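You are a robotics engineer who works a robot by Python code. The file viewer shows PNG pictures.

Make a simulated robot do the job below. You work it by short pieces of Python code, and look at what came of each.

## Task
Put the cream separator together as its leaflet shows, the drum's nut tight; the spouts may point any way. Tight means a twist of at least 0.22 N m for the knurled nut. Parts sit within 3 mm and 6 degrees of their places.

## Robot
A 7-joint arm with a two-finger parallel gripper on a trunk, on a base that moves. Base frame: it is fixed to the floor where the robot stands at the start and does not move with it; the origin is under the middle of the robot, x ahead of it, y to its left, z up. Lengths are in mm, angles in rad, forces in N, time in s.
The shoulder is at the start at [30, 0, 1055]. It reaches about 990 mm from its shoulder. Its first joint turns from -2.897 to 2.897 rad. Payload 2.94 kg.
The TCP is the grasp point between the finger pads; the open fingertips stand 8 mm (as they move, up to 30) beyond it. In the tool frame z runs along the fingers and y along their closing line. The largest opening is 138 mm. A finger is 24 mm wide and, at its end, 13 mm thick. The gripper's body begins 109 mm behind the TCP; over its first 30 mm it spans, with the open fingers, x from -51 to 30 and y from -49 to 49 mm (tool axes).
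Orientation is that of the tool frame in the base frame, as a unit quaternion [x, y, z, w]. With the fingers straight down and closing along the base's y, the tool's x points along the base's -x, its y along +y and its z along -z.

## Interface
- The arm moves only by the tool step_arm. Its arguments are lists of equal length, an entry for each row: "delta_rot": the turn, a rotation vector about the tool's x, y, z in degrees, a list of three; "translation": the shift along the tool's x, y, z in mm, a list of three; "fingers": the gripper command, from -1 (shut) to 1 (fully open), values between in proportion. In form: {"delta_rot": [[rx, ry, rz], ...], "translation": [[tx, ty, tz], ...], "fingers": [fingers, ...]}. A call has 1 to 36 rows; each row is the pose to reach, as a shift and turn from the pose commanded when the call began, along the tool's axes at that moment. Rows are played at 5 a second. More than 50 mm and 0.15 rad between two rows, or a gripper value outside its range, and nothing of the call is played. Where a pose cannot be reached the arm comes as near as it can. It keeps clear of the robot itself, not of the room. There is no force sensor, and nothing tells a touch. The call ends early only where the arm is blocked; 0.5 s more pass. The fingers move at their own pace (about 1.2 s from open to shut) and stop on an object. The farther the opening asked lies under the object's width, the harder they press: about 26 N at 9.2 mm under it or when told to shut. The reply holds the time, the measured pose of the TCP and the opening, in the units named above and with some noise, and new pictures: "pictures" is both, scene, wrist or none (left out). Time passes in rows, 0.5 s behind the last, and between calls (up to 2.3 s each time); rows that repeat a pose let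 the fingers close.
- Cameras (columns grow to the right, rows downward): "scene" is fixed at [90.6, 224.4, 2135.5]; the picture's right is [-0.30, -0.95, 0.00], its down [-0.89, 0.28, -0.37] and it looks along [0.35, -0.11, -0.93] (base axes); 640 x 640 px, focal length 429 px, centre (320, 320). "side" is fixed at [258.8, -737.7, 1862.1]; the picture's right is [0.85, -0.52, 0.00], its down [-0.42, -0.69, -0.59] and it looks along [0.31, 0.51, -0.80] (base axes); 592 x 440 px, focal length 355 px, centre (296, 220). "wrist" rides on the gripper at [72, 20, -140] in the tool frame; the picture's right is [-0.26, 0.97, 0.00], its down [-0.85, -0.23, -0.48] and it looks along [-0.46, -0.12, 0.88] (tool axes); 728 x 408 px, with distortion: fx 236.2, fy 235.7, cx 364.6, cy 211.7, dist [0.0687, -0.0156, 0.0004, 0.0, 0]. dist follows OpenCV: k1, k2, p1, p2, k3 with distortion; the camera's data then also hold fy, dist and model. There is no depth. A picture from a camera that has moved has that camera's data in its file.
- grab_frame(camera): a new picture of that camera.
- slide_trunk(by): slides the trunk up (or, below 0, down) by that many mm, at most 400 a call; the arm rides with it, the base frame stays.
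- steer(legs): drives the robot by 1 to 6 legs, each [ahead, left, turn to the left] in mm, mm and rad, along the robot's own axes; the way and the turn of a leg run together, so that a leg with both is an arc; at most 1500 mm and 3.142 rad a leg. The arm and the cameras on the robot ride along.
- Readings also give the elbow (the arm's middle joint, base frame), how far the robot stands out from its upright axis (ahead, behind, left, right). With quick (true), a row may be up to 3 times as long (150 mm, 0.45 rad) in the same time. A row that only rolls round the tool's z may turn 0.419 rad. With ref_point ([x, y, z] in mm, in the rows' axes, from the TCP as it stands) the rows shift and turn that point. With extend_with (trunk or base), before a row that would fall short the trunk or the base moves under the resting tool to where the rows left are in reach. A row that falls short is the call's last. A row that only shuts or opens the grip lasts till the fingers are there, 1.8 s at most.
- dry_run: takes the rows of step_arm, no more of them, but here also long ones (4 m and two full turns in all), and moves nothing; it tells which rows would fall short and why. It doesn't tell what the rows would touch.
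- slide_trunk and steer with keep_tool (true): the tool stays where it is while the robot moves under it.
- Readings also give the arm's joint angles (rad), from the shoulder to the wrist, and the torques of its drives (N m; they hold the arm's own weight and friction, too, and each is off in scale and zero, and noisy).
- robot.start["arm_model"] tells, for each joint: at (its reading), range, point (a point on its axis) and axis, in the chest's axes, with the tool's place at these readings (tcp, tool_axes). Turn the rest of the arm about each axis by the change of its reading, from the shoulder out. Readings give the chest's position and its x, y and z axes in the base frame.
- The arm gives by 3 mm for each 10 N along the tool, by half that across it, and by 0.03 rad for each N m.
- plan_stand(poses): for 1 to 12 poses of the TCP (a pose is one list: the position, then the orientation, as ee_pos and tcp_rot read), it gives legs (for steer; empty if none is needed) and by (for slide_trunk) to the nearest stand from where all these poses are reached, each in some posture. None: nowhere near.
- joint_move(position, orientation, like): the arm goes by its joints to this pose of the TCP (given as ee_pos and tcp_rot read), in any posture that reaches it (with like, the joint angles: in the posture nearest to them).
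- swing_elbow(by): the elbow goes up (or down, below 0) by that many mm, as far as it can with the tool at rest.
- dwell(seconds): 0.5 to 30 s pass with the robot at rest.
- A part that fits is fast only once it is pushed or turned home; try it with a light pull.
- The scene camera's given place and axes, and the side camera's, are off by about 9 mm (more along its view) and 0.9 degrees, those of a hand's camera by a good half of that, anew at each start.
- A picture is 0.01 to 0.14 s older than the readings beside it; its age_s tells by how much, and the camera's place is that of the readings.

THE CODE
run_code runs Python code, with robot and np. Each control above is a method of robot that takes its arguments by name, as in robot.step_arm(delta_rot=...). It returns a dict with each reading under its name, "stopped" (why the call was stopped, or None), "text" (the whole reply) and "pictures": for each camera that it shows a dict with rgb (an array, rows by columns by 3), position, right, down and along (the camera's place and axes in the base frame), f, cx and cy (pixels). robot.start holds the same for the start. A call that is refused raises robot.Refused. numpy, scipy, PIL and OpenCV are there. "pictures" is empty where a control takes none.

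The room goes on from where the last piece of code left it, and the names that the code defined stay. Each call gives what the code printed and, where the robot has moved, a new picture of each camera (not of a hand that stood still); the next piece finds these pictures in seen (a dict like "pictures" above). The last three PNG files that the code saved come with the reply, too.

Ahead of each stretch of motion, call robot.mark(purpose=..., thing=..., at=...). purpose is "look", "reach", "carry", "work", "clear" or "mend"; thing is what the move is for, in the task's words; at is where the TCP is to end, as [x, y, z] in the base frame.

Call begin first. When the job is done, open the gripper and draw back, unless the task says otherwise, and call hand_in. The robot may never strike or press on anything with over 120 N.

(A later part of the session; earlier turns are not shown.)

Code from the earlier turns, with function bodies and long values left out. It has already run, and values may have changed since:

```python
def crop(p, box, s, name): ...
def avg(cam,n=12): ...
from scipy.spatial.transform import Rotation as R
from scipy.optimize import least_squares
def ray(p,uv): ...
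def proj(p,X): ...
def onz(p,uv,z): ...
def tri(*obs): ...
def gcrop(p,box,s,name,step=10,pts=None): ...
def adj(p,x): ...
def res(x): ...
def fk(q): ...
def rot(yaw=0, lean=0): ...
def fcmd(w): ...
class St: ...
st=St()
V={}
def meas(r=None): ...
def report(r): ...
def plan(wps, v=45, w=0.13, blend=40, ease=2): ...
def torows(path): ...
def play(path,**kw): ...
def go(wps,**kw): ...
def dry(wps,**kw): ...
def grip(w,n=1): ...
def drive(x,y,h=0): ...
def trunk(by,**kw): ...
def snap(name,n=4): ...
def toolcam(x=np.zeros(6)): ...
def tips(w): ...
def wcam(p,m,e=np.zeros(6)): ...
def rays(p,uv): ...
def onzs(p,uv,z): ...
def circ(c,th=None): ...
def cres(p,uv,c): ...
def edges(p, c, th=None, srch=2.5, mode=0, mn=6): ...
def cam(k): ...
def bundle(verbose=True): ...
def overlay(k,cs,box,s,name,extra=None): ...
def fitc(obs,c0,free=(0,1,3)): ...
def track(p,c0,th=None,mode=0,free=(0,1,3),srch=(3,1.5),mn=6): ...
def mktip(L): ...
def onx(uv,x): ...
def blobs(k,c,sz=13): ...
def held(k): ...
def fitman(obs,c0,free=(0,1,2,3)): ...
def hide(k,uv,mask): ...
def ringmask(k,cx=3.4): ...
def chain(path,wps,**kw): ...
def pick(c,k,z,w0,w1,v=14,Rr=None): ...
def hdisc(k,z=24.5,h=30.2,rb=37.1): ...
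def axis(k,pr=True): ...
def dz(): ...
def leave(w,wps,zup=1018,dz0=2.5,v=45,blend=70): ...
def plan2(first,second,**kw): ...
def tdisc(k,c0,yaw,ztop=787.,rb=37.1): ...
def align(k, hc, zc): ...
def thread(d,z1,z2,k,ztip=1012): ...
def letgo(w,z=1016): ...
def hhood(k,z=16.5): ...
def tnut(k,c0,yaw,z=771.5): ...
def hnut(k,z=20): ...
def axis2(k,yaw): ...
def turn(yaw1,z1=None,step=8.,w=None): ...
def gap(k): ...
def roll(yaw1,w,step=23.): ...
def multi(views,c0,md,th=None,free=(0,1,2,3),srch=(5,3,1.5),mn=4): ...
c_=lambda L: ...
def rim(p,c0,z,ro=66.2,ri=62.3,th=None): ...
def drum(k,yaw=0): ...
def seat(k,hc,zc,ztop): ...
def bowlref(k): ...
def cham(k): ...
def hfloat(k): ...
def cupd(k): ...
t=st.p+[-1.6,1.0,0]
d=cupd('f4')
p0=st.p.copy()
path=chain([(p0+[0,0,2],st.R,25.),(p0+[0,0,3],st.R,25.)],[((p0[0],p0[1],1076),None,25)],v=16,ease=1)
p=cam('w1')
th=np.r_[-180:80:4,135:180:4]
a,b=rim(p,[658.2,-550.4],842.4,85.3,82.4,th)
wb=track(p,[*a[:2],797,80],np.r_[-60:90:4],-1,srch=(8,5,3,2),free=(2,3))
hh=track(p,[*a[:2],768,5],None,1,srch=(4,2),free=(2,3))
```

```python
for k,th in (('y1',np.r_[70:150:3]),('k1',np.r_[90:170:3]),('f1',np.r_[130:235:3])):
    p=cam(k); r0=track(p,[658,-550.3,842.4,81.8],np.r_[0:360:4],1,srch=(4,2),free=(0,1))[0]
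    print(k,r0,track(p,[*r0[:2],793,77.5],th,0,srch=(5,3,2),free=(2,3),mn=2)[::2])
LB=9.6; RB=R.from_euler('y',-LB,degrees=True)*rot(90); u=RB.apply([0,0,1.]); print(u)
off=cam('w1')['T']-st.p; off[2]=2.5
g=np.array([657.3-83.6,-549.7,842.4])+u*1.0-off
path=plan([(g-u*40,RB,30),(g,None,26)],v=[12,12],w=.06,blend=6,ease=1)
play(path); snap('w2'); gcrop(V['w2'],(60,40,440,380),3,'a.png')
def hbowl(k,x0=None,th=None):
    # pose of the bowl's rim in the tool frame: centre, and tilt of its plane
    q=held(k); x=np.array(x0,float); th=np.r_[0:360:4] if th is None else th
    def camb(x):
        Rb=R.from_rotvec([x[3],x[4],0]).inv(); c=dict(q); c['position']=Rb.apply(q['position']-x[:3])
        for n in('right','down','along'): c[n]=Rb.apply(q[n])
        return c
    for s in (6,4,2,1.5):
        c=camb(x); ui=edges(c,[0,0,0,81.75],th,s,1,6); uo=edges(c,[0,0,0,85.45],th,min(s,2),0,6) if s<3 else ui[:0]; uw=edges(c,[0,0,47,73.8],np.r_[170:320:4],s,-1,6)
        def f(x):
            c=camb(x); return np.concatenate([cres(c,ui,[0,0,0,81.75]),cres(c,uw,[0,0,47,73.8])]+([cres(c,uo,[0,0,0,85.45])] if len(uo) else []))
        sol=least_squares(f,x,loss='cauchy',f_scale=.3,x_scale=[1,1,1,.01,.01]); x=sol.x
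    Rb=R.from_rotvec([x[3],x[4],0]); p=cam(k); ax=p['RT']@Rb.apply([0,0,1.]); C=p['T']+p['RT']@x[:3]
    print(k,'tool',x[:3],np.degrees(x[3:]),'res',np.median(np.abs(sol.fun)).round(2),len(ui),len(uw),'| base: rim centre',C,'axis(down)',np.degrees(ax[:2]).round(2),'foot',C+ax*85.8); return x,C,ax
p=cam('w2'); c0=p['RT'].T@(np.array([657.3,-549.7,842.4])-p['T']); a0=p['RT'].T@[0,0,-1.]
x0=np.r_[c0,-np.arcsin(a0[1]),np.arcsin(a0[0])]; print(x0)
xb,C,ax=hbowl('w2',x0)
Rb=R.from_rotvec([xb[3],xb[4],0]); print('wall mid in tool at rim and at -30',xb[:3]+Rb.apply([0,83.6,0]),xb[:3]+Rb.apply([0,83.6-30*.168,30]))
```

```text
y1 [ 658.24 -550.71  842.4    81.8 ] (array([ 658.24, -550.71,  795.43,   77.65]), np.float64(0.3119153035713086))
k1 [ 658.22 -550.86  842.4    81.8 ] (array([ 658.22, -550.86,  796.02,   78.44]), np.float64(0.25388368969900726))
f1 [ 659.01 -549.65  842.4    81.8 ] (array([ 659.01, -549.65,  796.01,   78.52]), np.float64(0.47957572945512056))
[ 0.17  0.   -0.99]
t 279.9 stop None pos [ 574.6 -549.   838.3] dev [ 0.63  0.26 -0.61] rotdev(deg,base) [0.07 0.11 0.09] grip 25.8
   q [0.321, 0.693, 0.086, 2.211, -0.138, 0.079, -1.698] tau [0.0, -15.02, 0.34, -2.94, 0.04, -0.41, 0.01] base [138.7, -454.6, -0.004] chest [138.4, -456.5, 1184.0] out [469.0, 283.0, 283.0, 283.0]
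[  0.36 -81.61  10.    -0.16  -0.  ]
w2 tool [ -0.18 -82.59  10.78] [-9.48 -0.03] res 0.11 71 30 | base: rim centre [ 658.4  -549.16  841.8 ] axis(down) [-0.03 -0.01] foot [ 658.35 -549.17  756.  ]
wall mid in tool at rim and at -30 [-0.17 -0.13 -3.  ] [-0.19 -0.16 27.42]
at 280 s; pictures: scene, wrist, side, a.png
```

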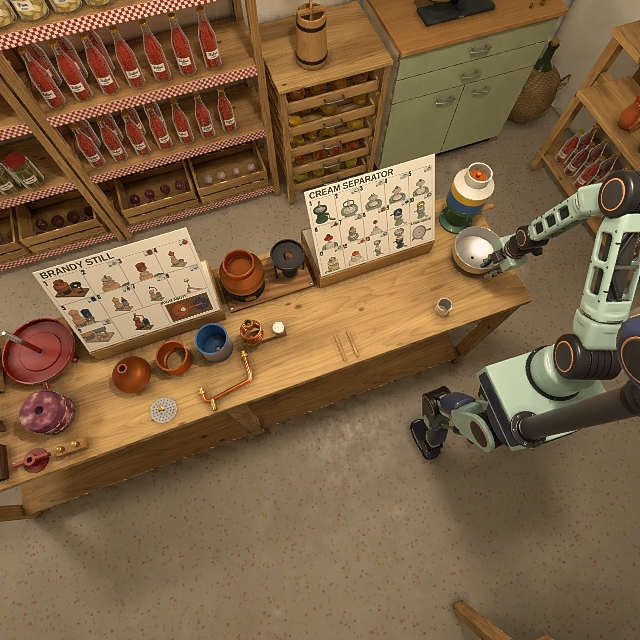

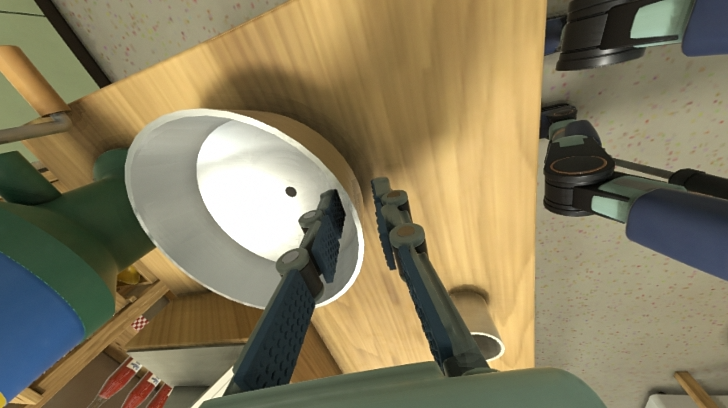

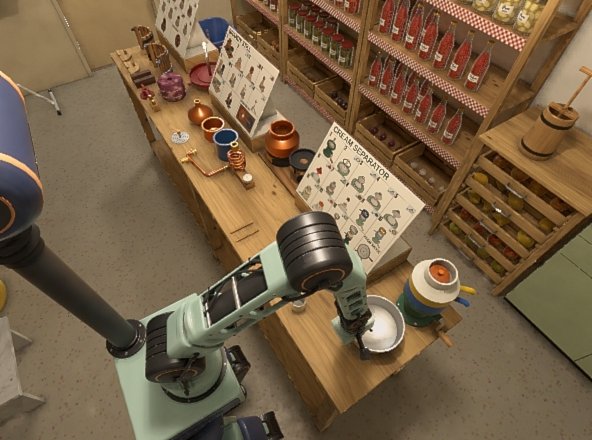

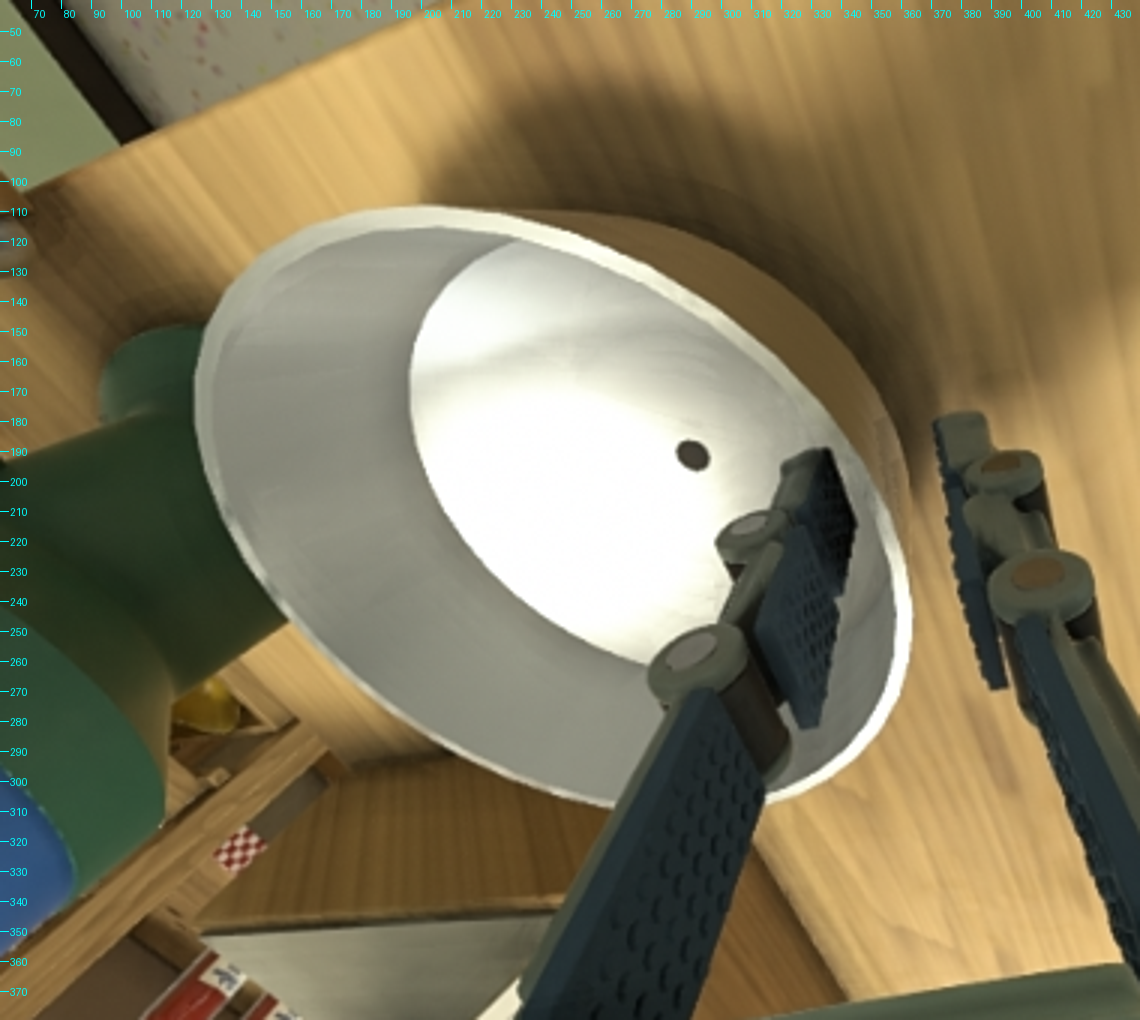

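```python
grip(0,2)
robot.mark(purpose='carry',thing='milk bowl onto the float chamber',at=[747,-566,1095])
go([(st.p+[-4,0,35],None,None)],v=10,ease=1)
snap('w3'); gcrop(V['w3'],(60,40,440,380),3,'a.png'); xb,C,ax=hbowl('w3',xb)
```

```text
t 280.9 stop None pos [ 574.6 -548.8  838.3] dev [ 0.63  0.46 -0.61] rotdev(deg,base) [0.07 0.11 0.17] grip 3.3
   q [0.321, 0.693, 0.086, 2.211, -0.138, 0.079, -1.7] tau [0.67, -14.77, 0.23, -3.23, 0.1, -0.34, 0.04] base [138.7, -454.6, -0.004] chest [138.4, -456.5, 1184.0] out [464.0, 283.0, 283.0, 283.0]
t 282.4 stop None pos [ 570.5 -549.3  875.7] dev [ 0.53 -0.04  1.79] rotdev(deg,base) [-0.    0.36  0.  ] grip 4.0
   q [0.353, 0.586, 0.119, 2.238, -0.14, 0.164, -1.698] tau [0.63, -14.01, 0.82, -4.43, 0.04, -0.41, -0.03] base [138.7, -454.6, -0.004] chest [138.6, -456.5, 1184.0] out [461.0, 283.0, 283.0, 283.0]
w3 tool [  2.66 -82.85  12.95] [-10.86  -0.13] res 0.11 60 35 | base: rim centre [ 655.05 -552.44  876.8 ] axis(down) [-1.51  0.08] foot [ 652.79 -552.32  791.03]
at 282 s; pictures: scene, wrist, side, a.png
```

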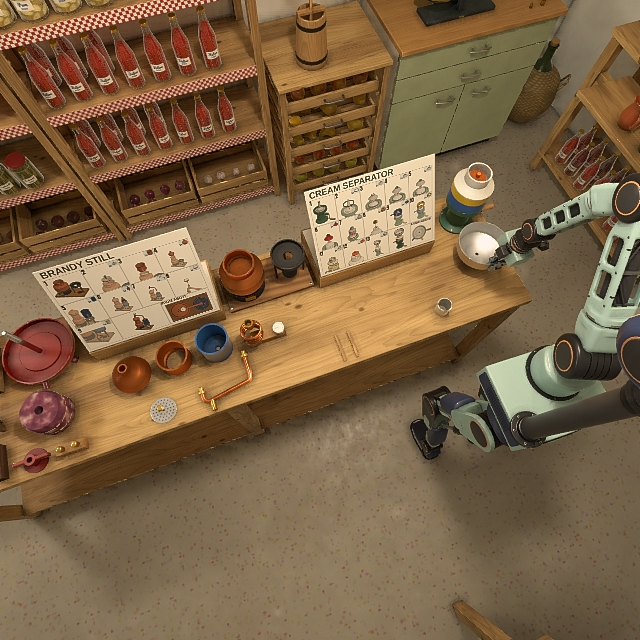

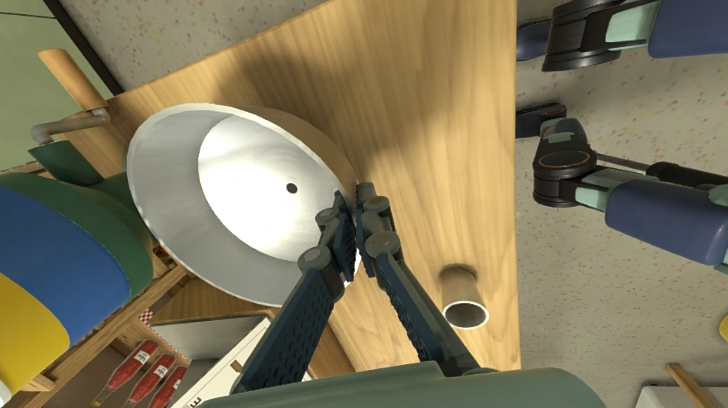

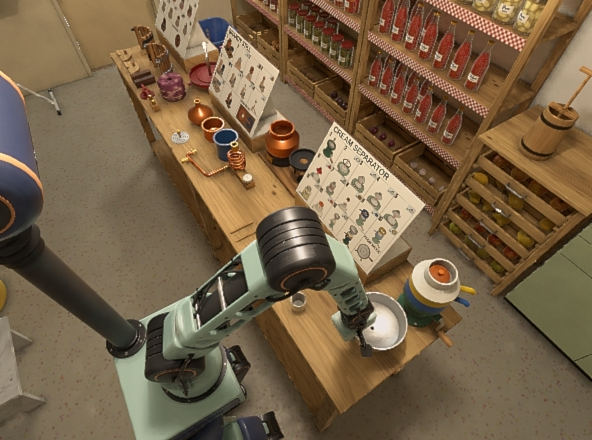

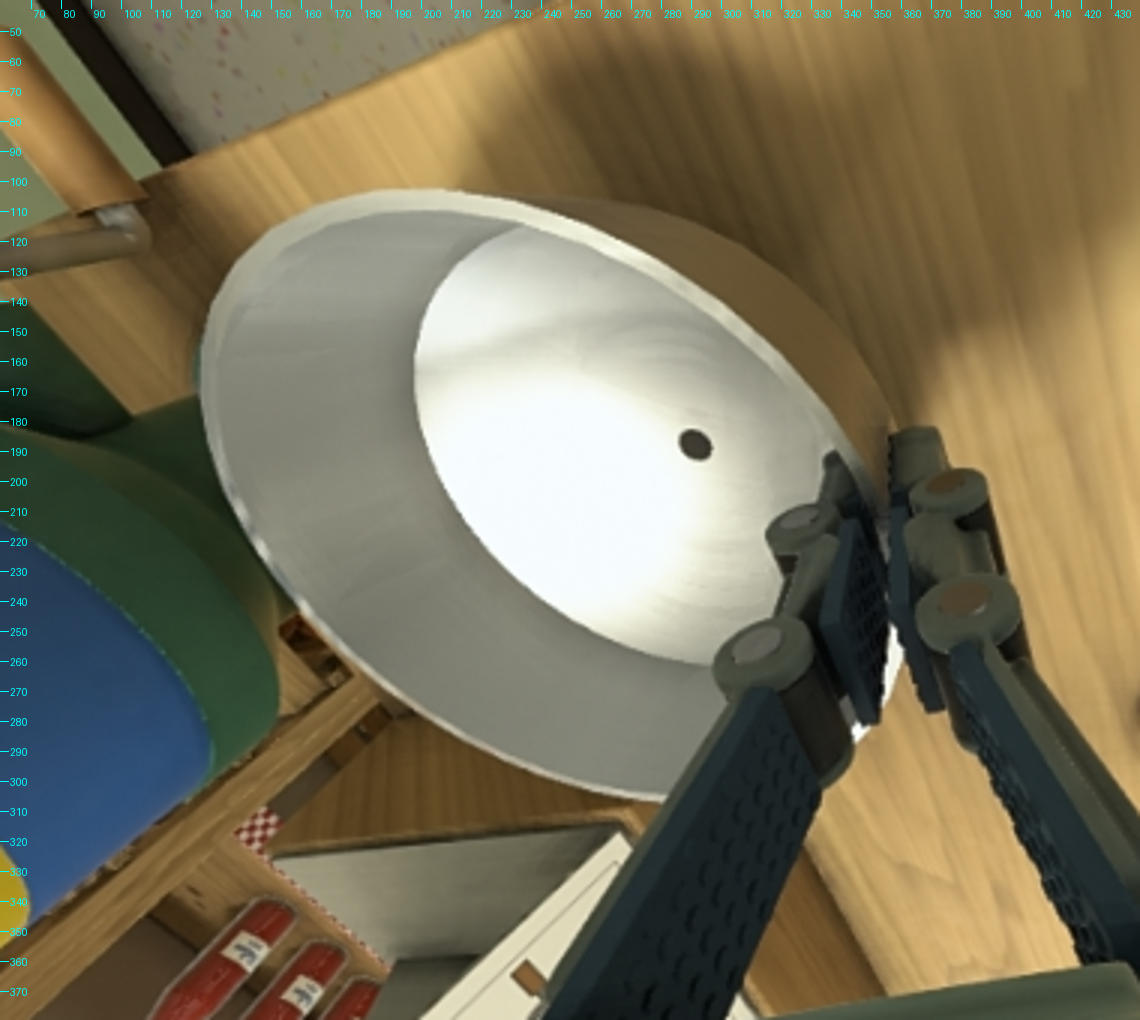

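```python
print(st.p, st.w, st.R.as_quat(), xb)
from PIL import Image
for c in ('scene','side','wrist'):
    r=robot.grab_frame(camera=c)
    Image.fromarray(r['pictures'][c]['rgb']).save(f'/tmp/{c}.png')
print(r['text'])
```

```text
[ 569.97 -549.26  873.91] 0.0 [-0.7   0.7  -0.06  0.06] [  2.66 -82.85  12.95  -0.19  -0.  ]
taken
at 282 s; pictures: scene.png, side.png, wrist.png
```

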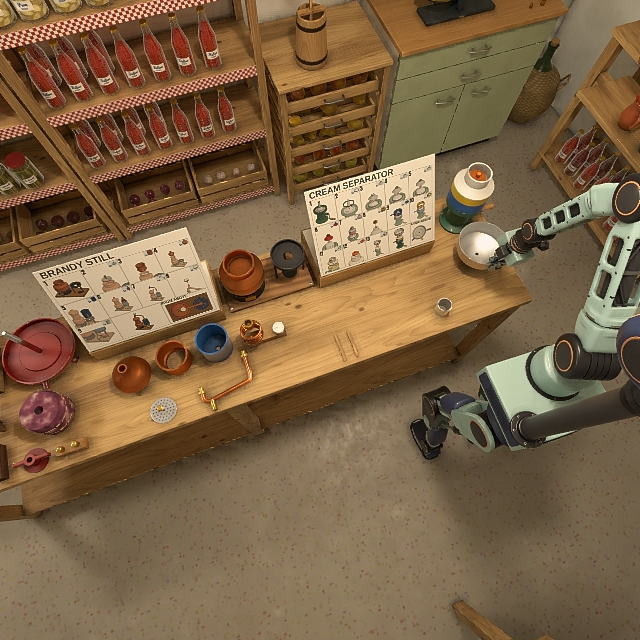

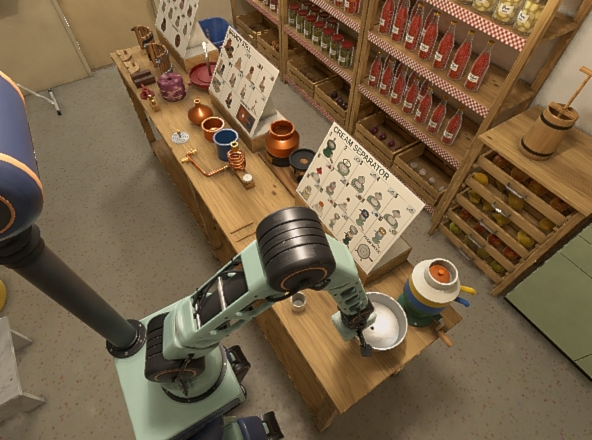

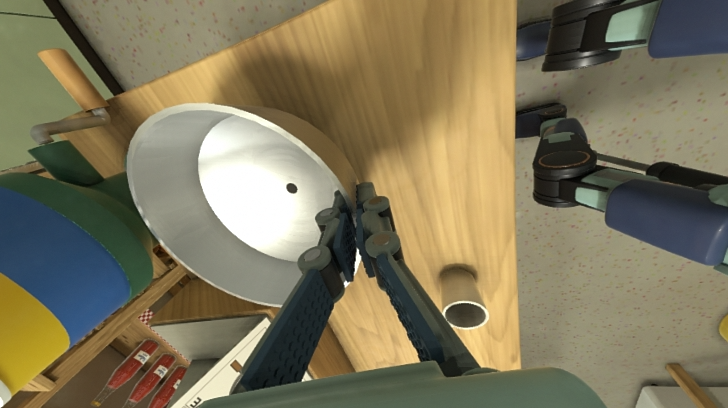

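```python
RB2=R.from_rotvec([0,np.radians(-11.1),0])*rot(90)
print(RB2.as_quat(), st.R.as_quat(), np.degrees((RB2*st.R.inv()).magnitude()))
Rb=R.from_rotvec([xb[3],xb[4],0]); axb=Rb.apply([0,0,1.])
footT=xb[:3]+axb*85.8
print('foot in base offset',RB2.apply(footT),'rim',RB2.apply(xb[:3]),'axis',RB2.apply(axb))
tgt=np.array([830.0,-566.0,1040.])-RB2.apply(footT)
print(tgt)
wps=[((572,-550,1085),RB2,None),((600,-552,1135),None,None),((tgt[0],tgt[1],1135),None,None)]
r=dry(wps,v=35)
p=avg('scene',6); gcrop(p,(295,150,445,290),6,'/tmp/leaf.png',0)
p=avg('side',6); gcrop(p,(290,110,480,370),4,'/tmp/side.png',0)
print(st.r['text'])
```

```text
[-0.7   0.7  -0.07  0.07] [-0.7   0.7  -0.06  0.06] 1.5000000000000036
foot in base offset [ 84.16  -2.47 -82.56] rim [83.8  -2.66  3.24] axis [ 0.  0. -1.]
[ 745.84 -563.53 1122.56]
every row is in reach
time_s: 282.4
ee_pos: [570.5, -549.3, 875.7]
tcp_rot: [0.705, -0.705, 0.057, -0.057]
grip_width: 4.0
joint angles: [0.353, 0.586, 0.119, 2.238, -0.14, 0.164, -1.698]
joint torques: [0.63, -14.01, 0.82, -4.43, 0.04, -0.41, -0.03]
elbow: [384.3, -532.2, 1466.3]
joints allow a turn about the tool's z of: [5.934, -2.269]
trunk travel left (down, up): [-404.0, 49.0]
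robot x, y, heading: [138.7, -454.6, -0.004]
stands out: [461.0, 283.0, 283.0, 283.0]
chest position: [138.6, -456.5, 1184.0]
chest axes: [[1.0, -0.0045, -0.0002], [0.0045, 1.0, 0.0], [0.0002, 0.0, 1.0]]
at 282 s; pictures: scene, wrist, side, leaf.png, side.png
```

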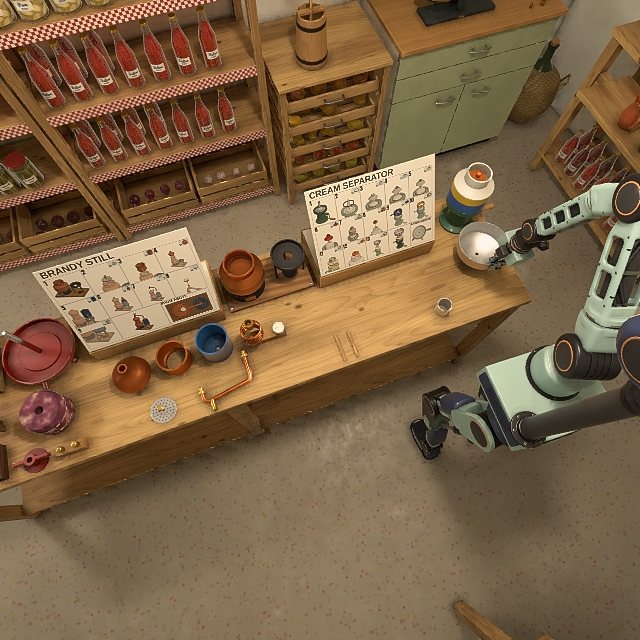

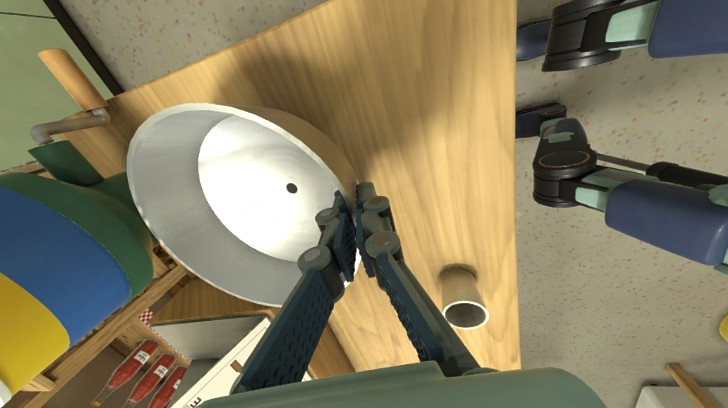

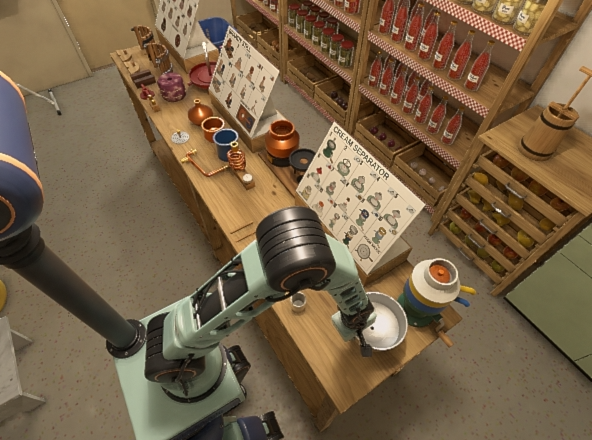

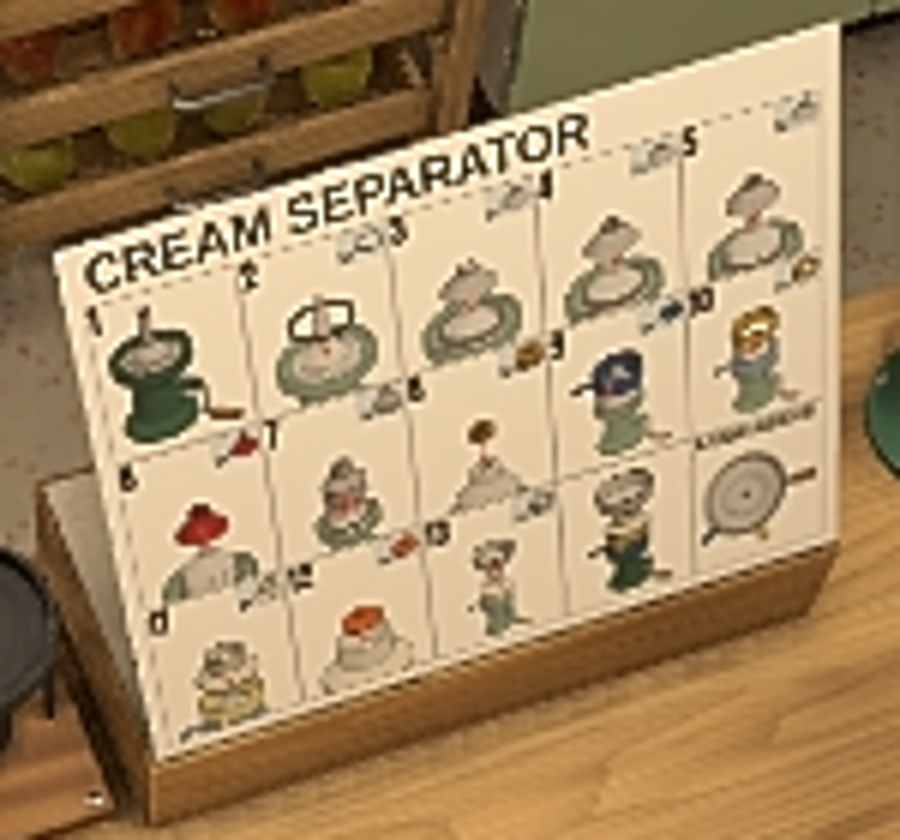

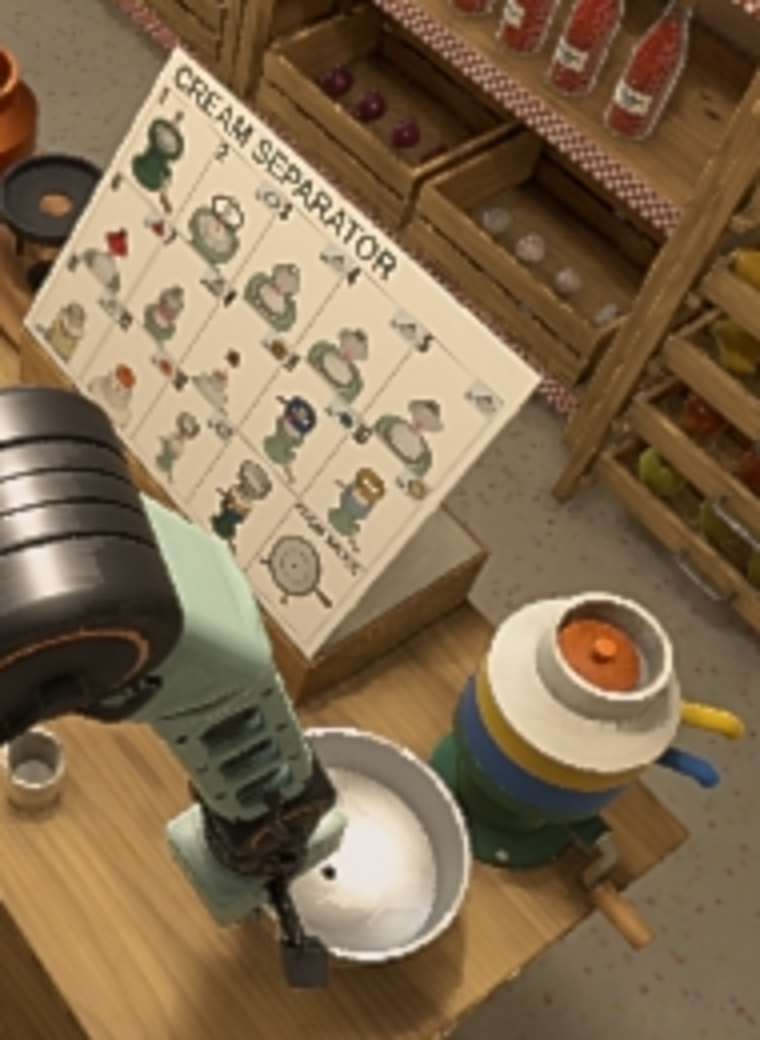

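```python
robot.mark(purpose="carry",thing="milk bowl onto the float chamber",at=[746,-563.5,1095])
wps=[((571,-550,1085),RB2,None),((600,-552,1135),None,None),((735,-563,1133),None,None),((745.8,-563.5,1120),None,None)]
r=go(wps,v=[32,30,28,12],ease=3)
snap('b1',6)
xb1,C1,ax1=hbowl('b1',xb)
print(r['text'])
overlay('b1',[[830.3,-566.2,967.8,65.95],[830.3,-566.2,1022.5,39.0]],(100,40,480,330),3,'/tmp/o.png')
```

```text
t 286.4 stop None pos [ 746.3 -563.6 1119.5] dev [ 0.5 -0.1 -0.5] rotdev(deg,base) [-0.01 -0.1   0.08] grip 4.0
   q [0.337, 0.494, 0.202, 1.47, -0.077, 0.997, -1.707] tau [0.44, -18.27, 1.12, -8.85, 0.13, -0.71, -0.03] base [138.7, -454.6, -0.004] chest [138.5, -456.5, 1184.9] out [633.0, 283.0, 283.0, 283.0]
b1 tool [  2.68 -82.84  13.07] [-10.95  -0.12] res 0.11 67 35 | base: rim centre [ 831.46 -566.13 1123.28] axis(down) [ 0.19 -0.03] foot [ 831.74 -566.18 1037.48]
time_s: 286.4
ee_pos: [746.3, -563.6, 1119.5]
tcp_rot: [0.704, -0.703, 0.069, -0.069]
grip_width: 4.0
joint angles: [0.337, 0.494, 0.202, 1.47, -0.077, 0.997, -1.707]
joint torques: [0.44, -18.27, 1.12, -8.85, 0.13, -0.71, -0.03]
elbow: [358.0, -521.2, 1486.3]
joints allow a turn about the tool's z of: [5.411, -1.92]
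trunk travel left (down, up): [-404.0, 49.0]
robot x, y, heading: [138.7, -454.6, -0.004]
stands out: [633.0, 283.0, 283.0, 283.0]
chest position: [138.5, -456.5, 1184.9]
chest axes: [[1.0, -0.0045, -0.0001], [0.0045, 1.0, 0.0], [0.0001, 0.0, 1.0]]
at 286 s; pictures: scene, wrist, side, o.png
```

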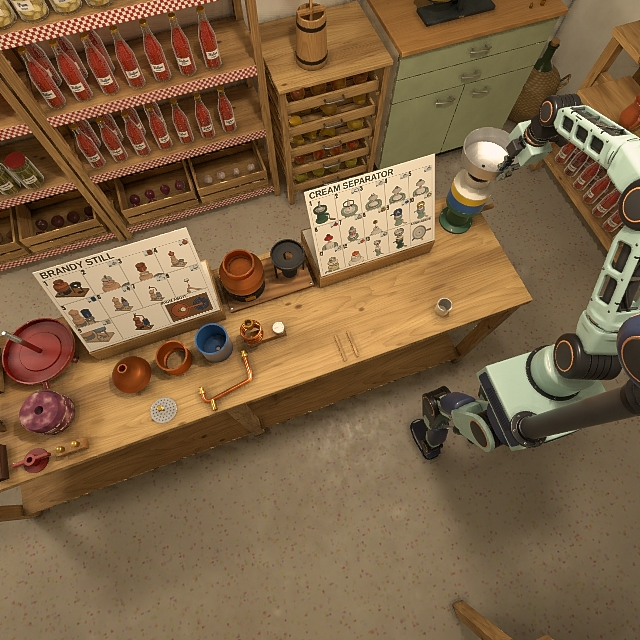

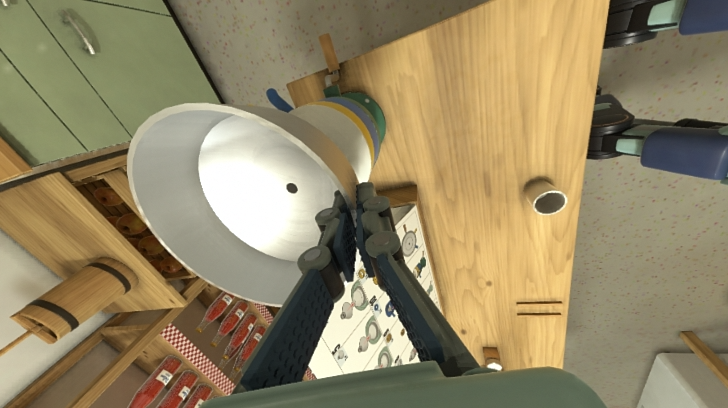

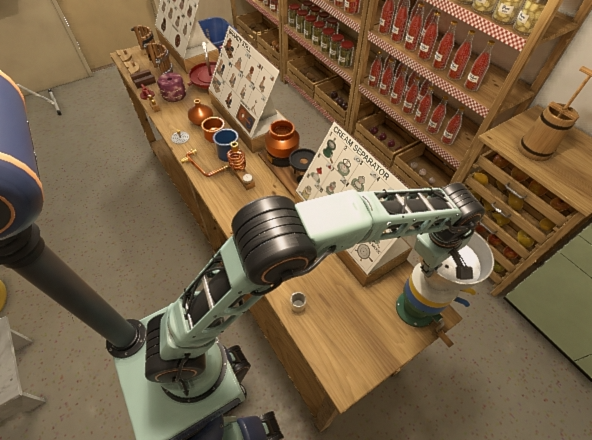

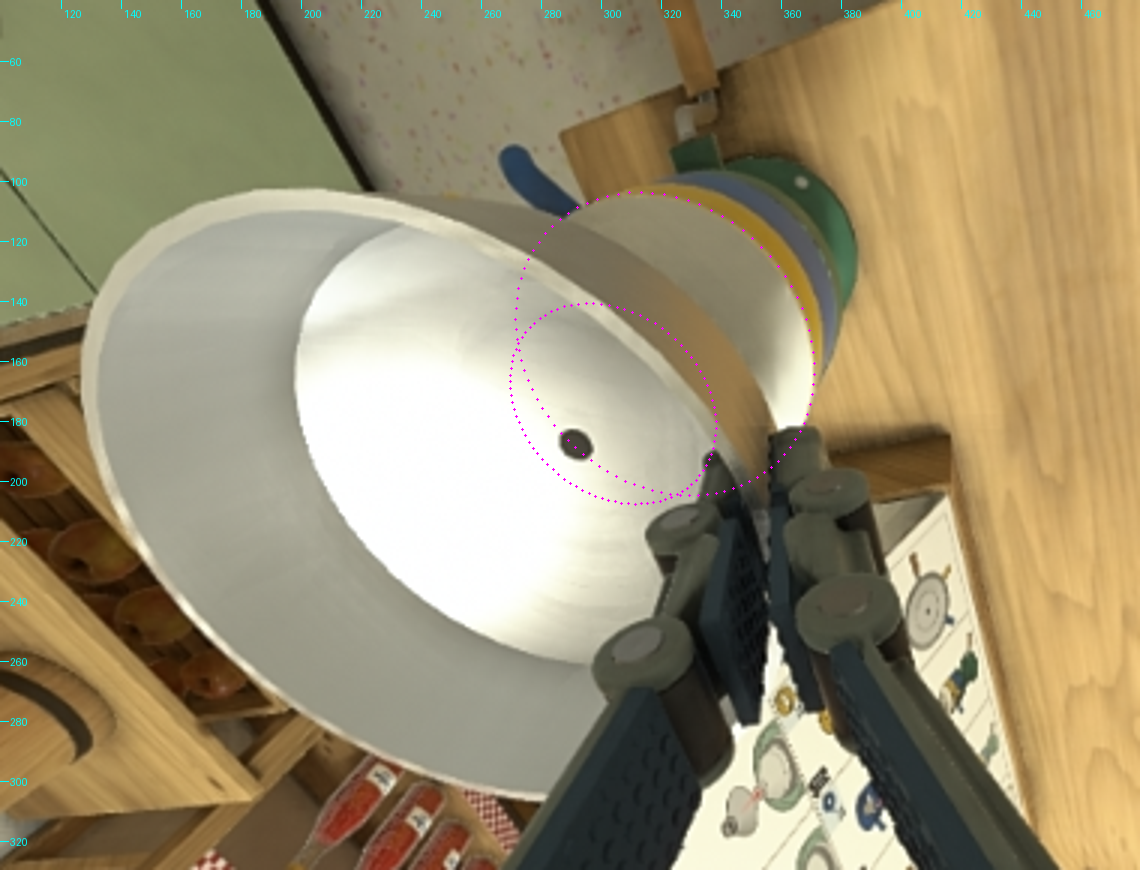

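```python
p=cam('b1')
th=np.arange(0,360,3); uv=proj(p,circ([830.3,-566.2,967.8,65.95],th))
vis=th[((uv[:,1]<178)&(uv[:,0]>350))|((uv[:,1]<125)&(uv[:,0]>296))]
print(vis)
for free in [(0,1),(0,1,2),(0,1,3)]:
    c,uvs,e=track(p,[830.3,-566.2,967.8,65.95],vis,0,free,(2,1.2),4)
    print(free,c,len(uvs),e)
c,uvs,e=track(p,[830.3,-566.2,967.8,65.95],vis,0,(0,1),(2,1.2),4)
gcrop(p,(270,80,400,200),8,'/tmp/o.png',10,uvs)
gcrop(p,(270,80,400,200),8,'/tmp/o2.png',10)
# the bowl's drain hole
g=p['rgb'].astype(float).mean(2); sub=g[178:198,281:302]; w=np.clip((np.median(sub)-sub)/(np.median(sub)-sub.min()),0,1); w[w<0.2]=0
yy,xx=np.mgrid[178:198,281:302]; h=np.array([(w*xx).sum(),(w*yy).sum()])/w.sum(); print(h)
for d in (70,73,76,79,82): print(d, proj(p,np.array([C1+ax1*d])))
```

```text
[150 153 156 159 162 165 168 171 174 177 180 183 186 189 192 195 198 201 204 207 210 213 216 219 222 225 228 231 234 237 240 243 246 249 252 255 258 261 264 267 270 273]
(0, 1) [ 830.61 -566.11  967.8    65.95] 41 0.3166824800989379
(0, 1, 2) [ 831.47 -565.75  964.03   65.95] 41 0.2919870482485171
(0, 1, 3) [ 829.69 -566.71  967.8    65.08] 41 0.29198704992744706
[291.56 187.71]
70 [[290.14 189.21]]
73 [[291.47 187.91]]
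76 [[292.78 186.63]]
79 [[294.06 185.39]]
82 [[295.31 184.17]]
at 286 s; pictures: o.png, o2.png
```

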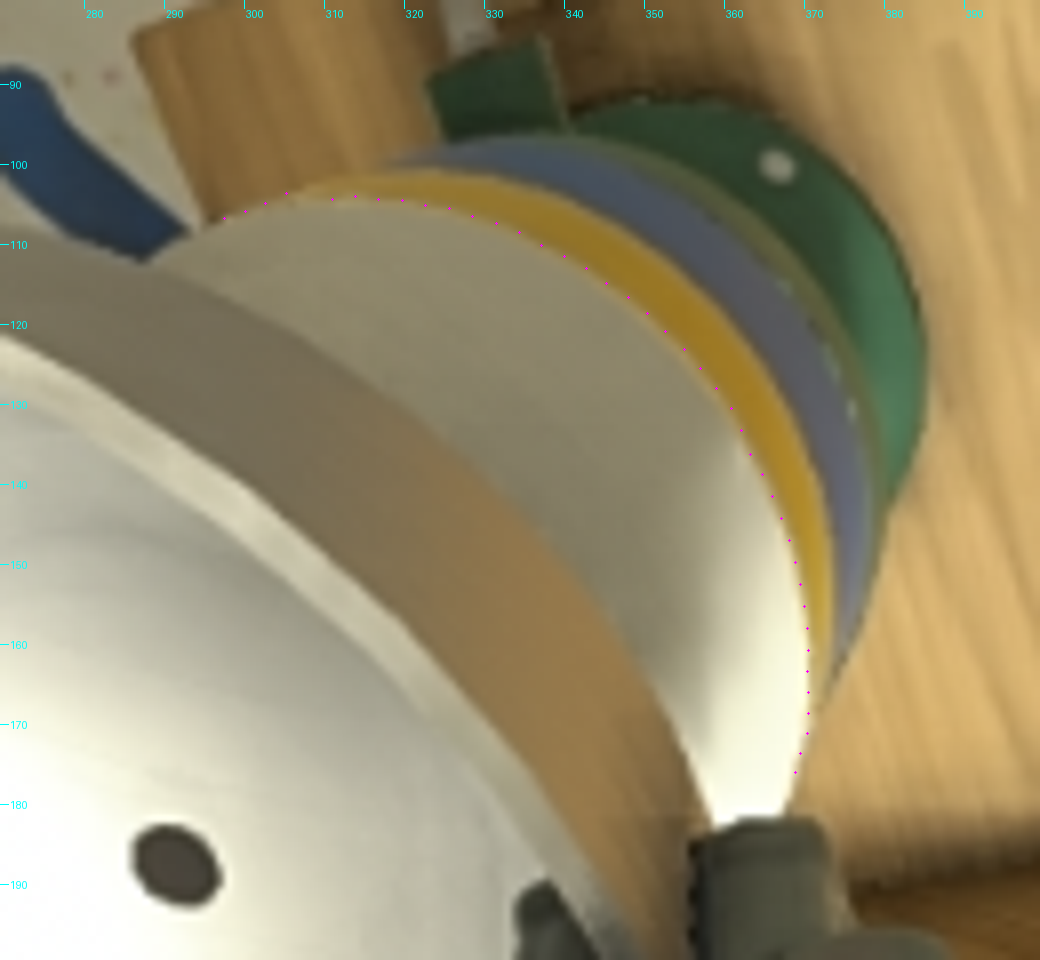

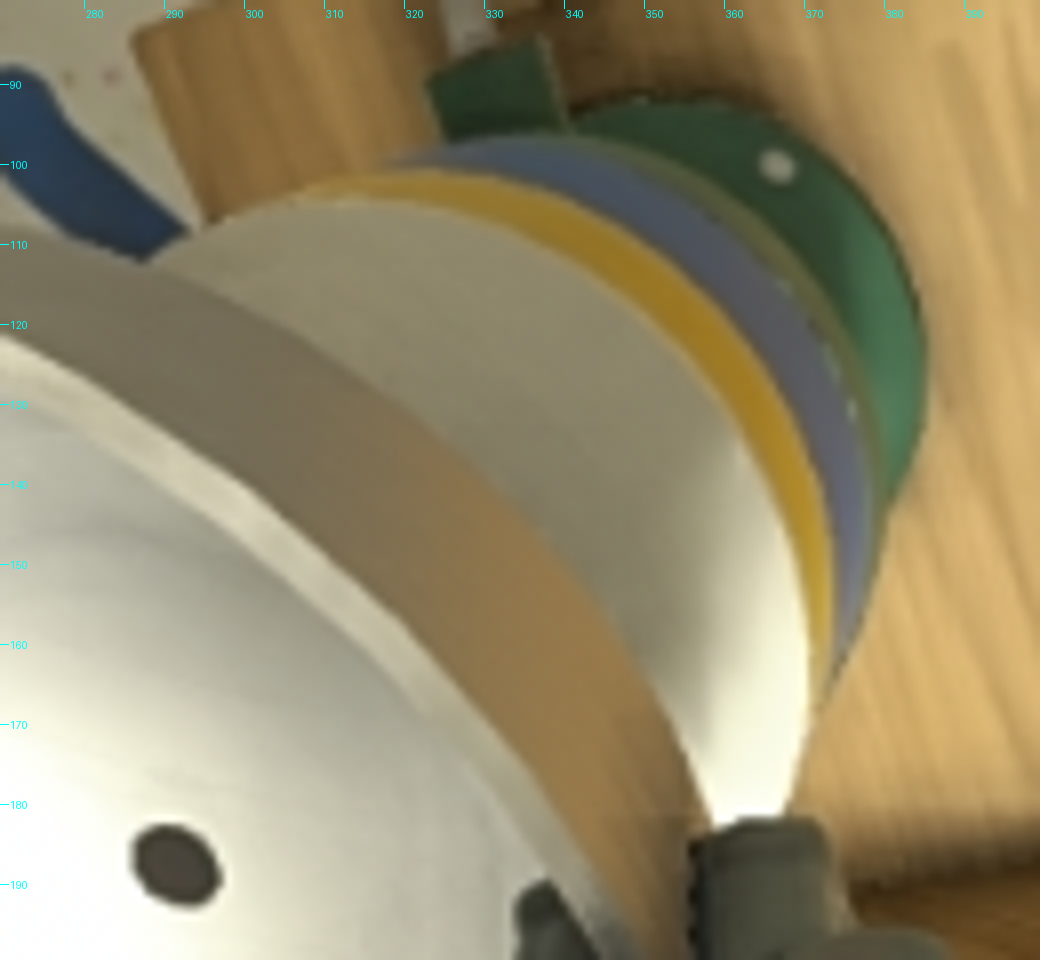

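```python
r=go([((744.7,-563.45,1108),None,None),((744.7,-563.45,1098.5),None,None)],v=[5,2.5],ease=1,blend=2)
snap('b2',6)
xb2,C2,ax2=hbowl('b2',xb1)
p=cam('b2')
def visf(p):
    th=np.arange(0,360,3); uv=proj(p,circ([830.3,-566.2,967.8,65.95],th)); return th[(th>=159)&(th<=255)]
c,uvs,e=track(p,[830.3,-566.2,967.8,65.95],visf(p),0,(0,1),(2,1.2),4); print(c,len(uvs),e)
gcrop(p,(250,60,400,200),6,'/tmp/o.png',10,uvs)
```

```text
t 288.2 stop None pos [ 744.9 -562.  1100. ] dev [0.2  1.45 1.5 ] rotdev(deg,base) [-0.01 -0.1   0.08] grip 4.0
   q [0.335, 0.51, 0.201, 1.506, -0.082, 0.944, -1.703] tau [-0.2, -18.28, 0.75, -8.96, 0.0, -0.69, 0.04] base [138.7, -454.6, -0.004] chest [138.5, -456.5, 1184.9] out [632.0, 283.0, 283.0, 283.0]
b2 tool [  2.7  -82.84  13.11] [-10.97  -0.13] res 0.1 69 35 | base: rim centre [ 829.99 -565.45 1103.34] axis(down) [0.26 0.1 ] foot [ 830.37 -565.3  1017.54]
[ 830.   -565.24  967.8    65.95] 33 0.24951200373599414
at 288 s; pictures: scene, wrist, side, o.png
```

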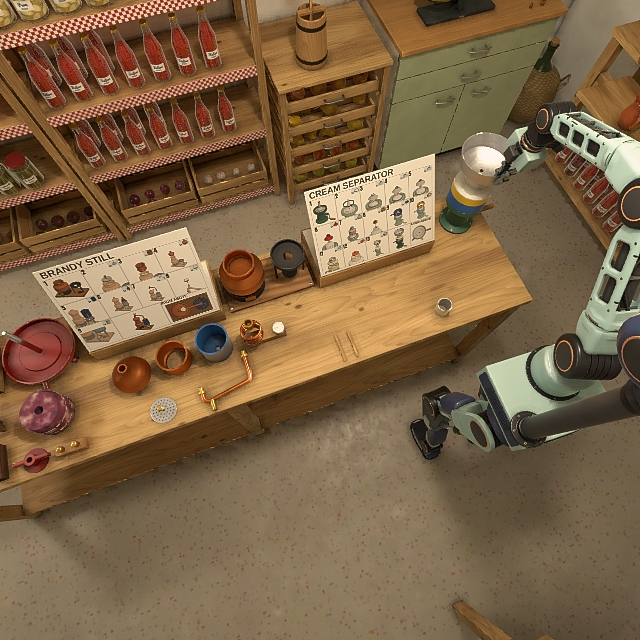

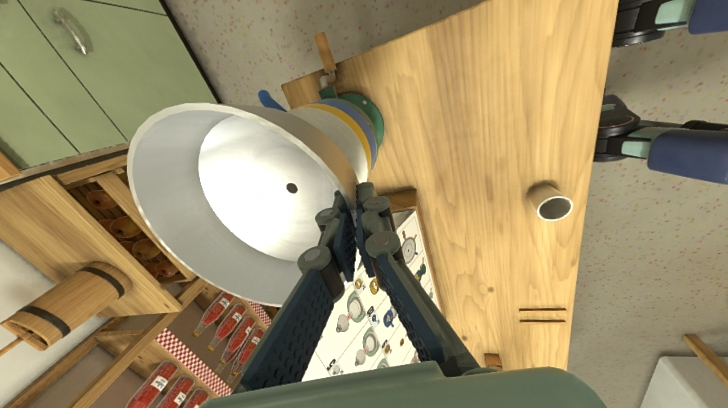

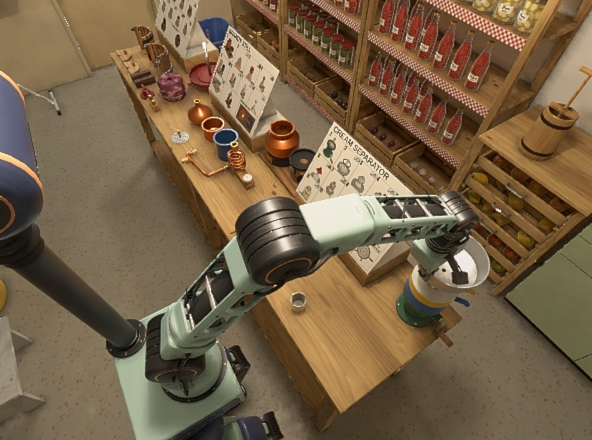

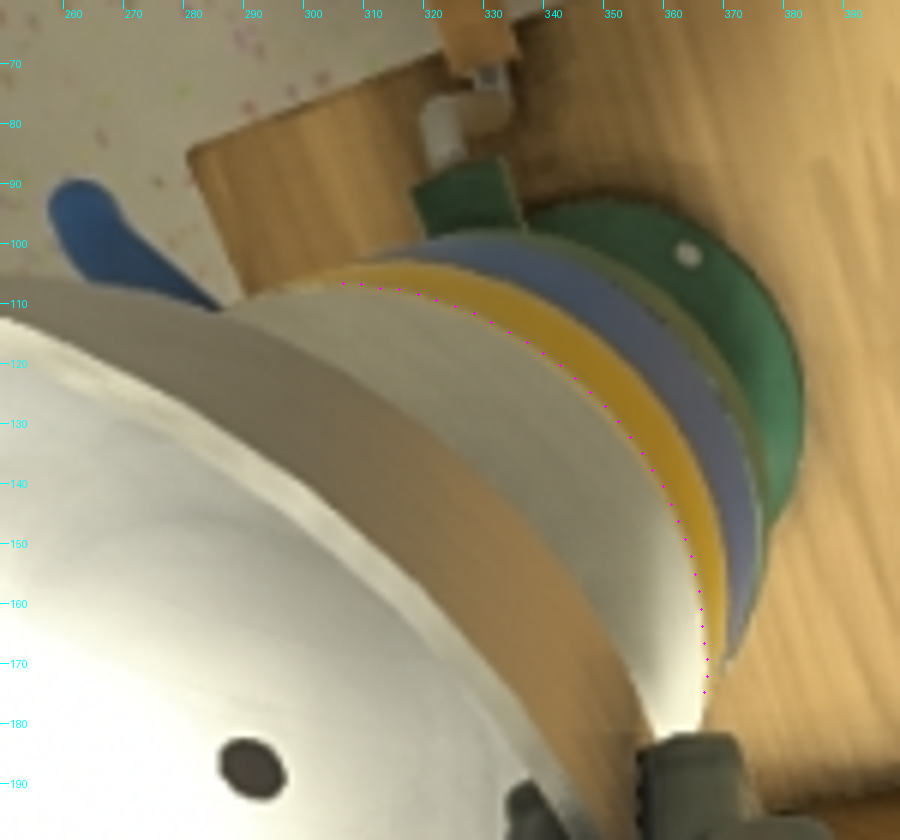

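```python
r=go([((744.6,-563.45,1092.0),None,None)],v=2.2,ease=1)
snap('b3',6)
xb3,C3,ax3=hbowl('b3',xb2)
p=cam('b3')
c,uvs,e=track(p,[830.3,-566.2,967.8,65.95],visf(p),0,(0,1),(2,1.2),4); print(c,len(uvs),e)
```

```text
t 289.4 stop None pos [ 745.1 -564.2 1095.2] dev [ 0.5  -0.75  3.2 ] rotdev(deg,base) [-0.09 -0.51  0.07] grip 4.0
   q [0.339, 0.51, 0.201, 1.52, -0.08, 0.923, -1.705] tau [0.23, -15.55, 0.95, -7.63, 0.1, -0.28, -0.05] base [138.7, -454.6, -0.004] chest [138.2, -456.5, 1185.0] out [631.0, 283.0, 283.0, 283.0]
b3 tool [  2.67 -82.76  12.72] [-10.74  -0.09] res 0.11 70 35 | base: rim centre [ 829.64 -566.59 1098.78] axis(down) [ 0.64 -0.06] foot [ 830.6  -566.69 1012.98]
[ 829.92 -566.49  967.8    65.95] 33 0.2696694608717069
at 289 s; pictures: scene, wrist, side
```

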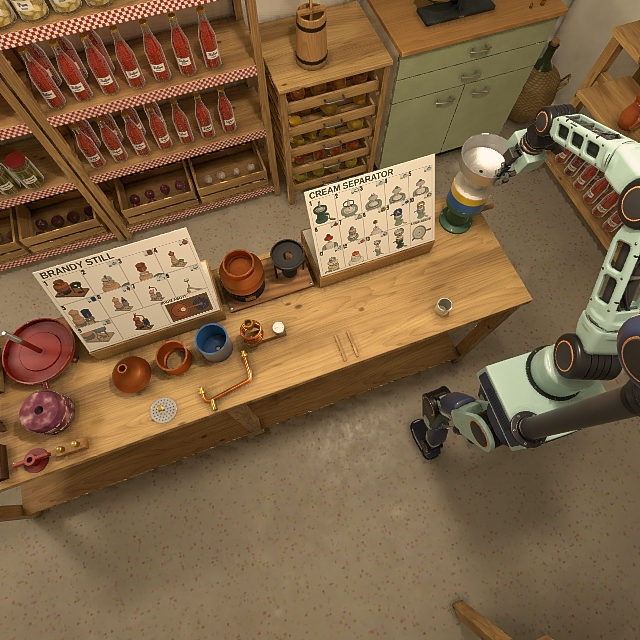

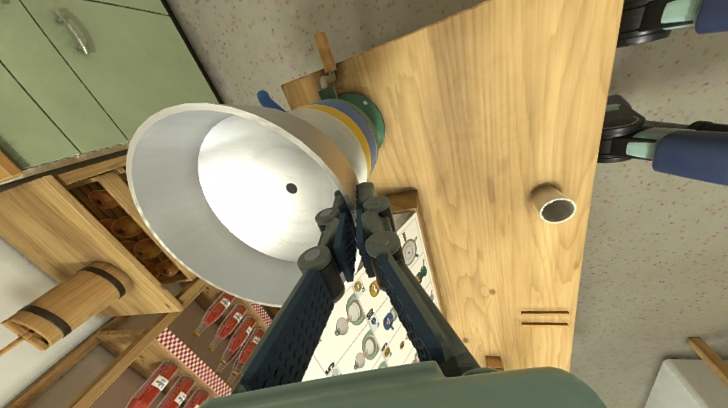

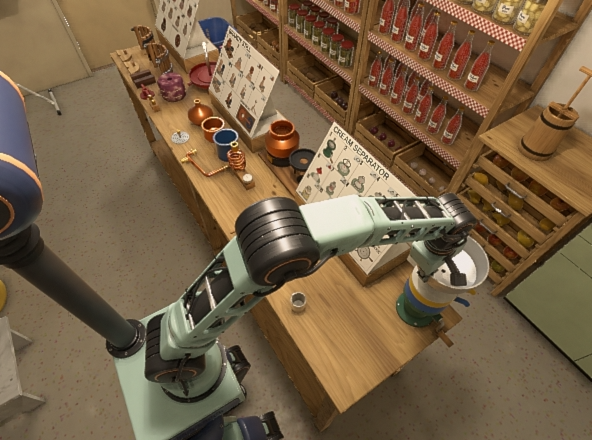

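```python
zt=st.R.apply([0,0,1.]); p0=st.p+np.array([0,0,2.0]); pu=p0-zt*55
robot.mark(purpose="clear",thing="milk bowl",at=[float(x) for x in pu])
path=[(p0,st.R,8.),(p0,st.R,16.),(p0,st.R,26.),(p0,st.R,26.)]
path=chain(path,[(pu,None,None)],v=14,ease=2)
r=play(path)
snap('b4',6)
p=cam('b4')
overlay('b4',[[830,-566.3,1098.5,81.75],[830,-566.3,1098.5,85.45],[830,-566.3,967.8,65.95]],(140,40,460,320),3.5,'/tmp/o.png')
```

```text
t 292.0 stop None pos [ 734.3 -564.  1149.4] dev [ 0.29 -0.55  1.43] rotdev(deg,base) [ 0.08 -0.18  0.01] grip 25.9
   q [0.353, 0.438, 0.213, 1.468, -0.065, 1.051, -1.717] tau [0.3, -15.38, 0.87, -8.55, 0.13, -0.27, -0.04] base [138.7, -454.6, -0.004] chest [138.4, -456.5, 1185.0] out [629.0, 283.0, 283.0, 283.0]
at 292 s; pictures: scene, wrist, side, o.png
```

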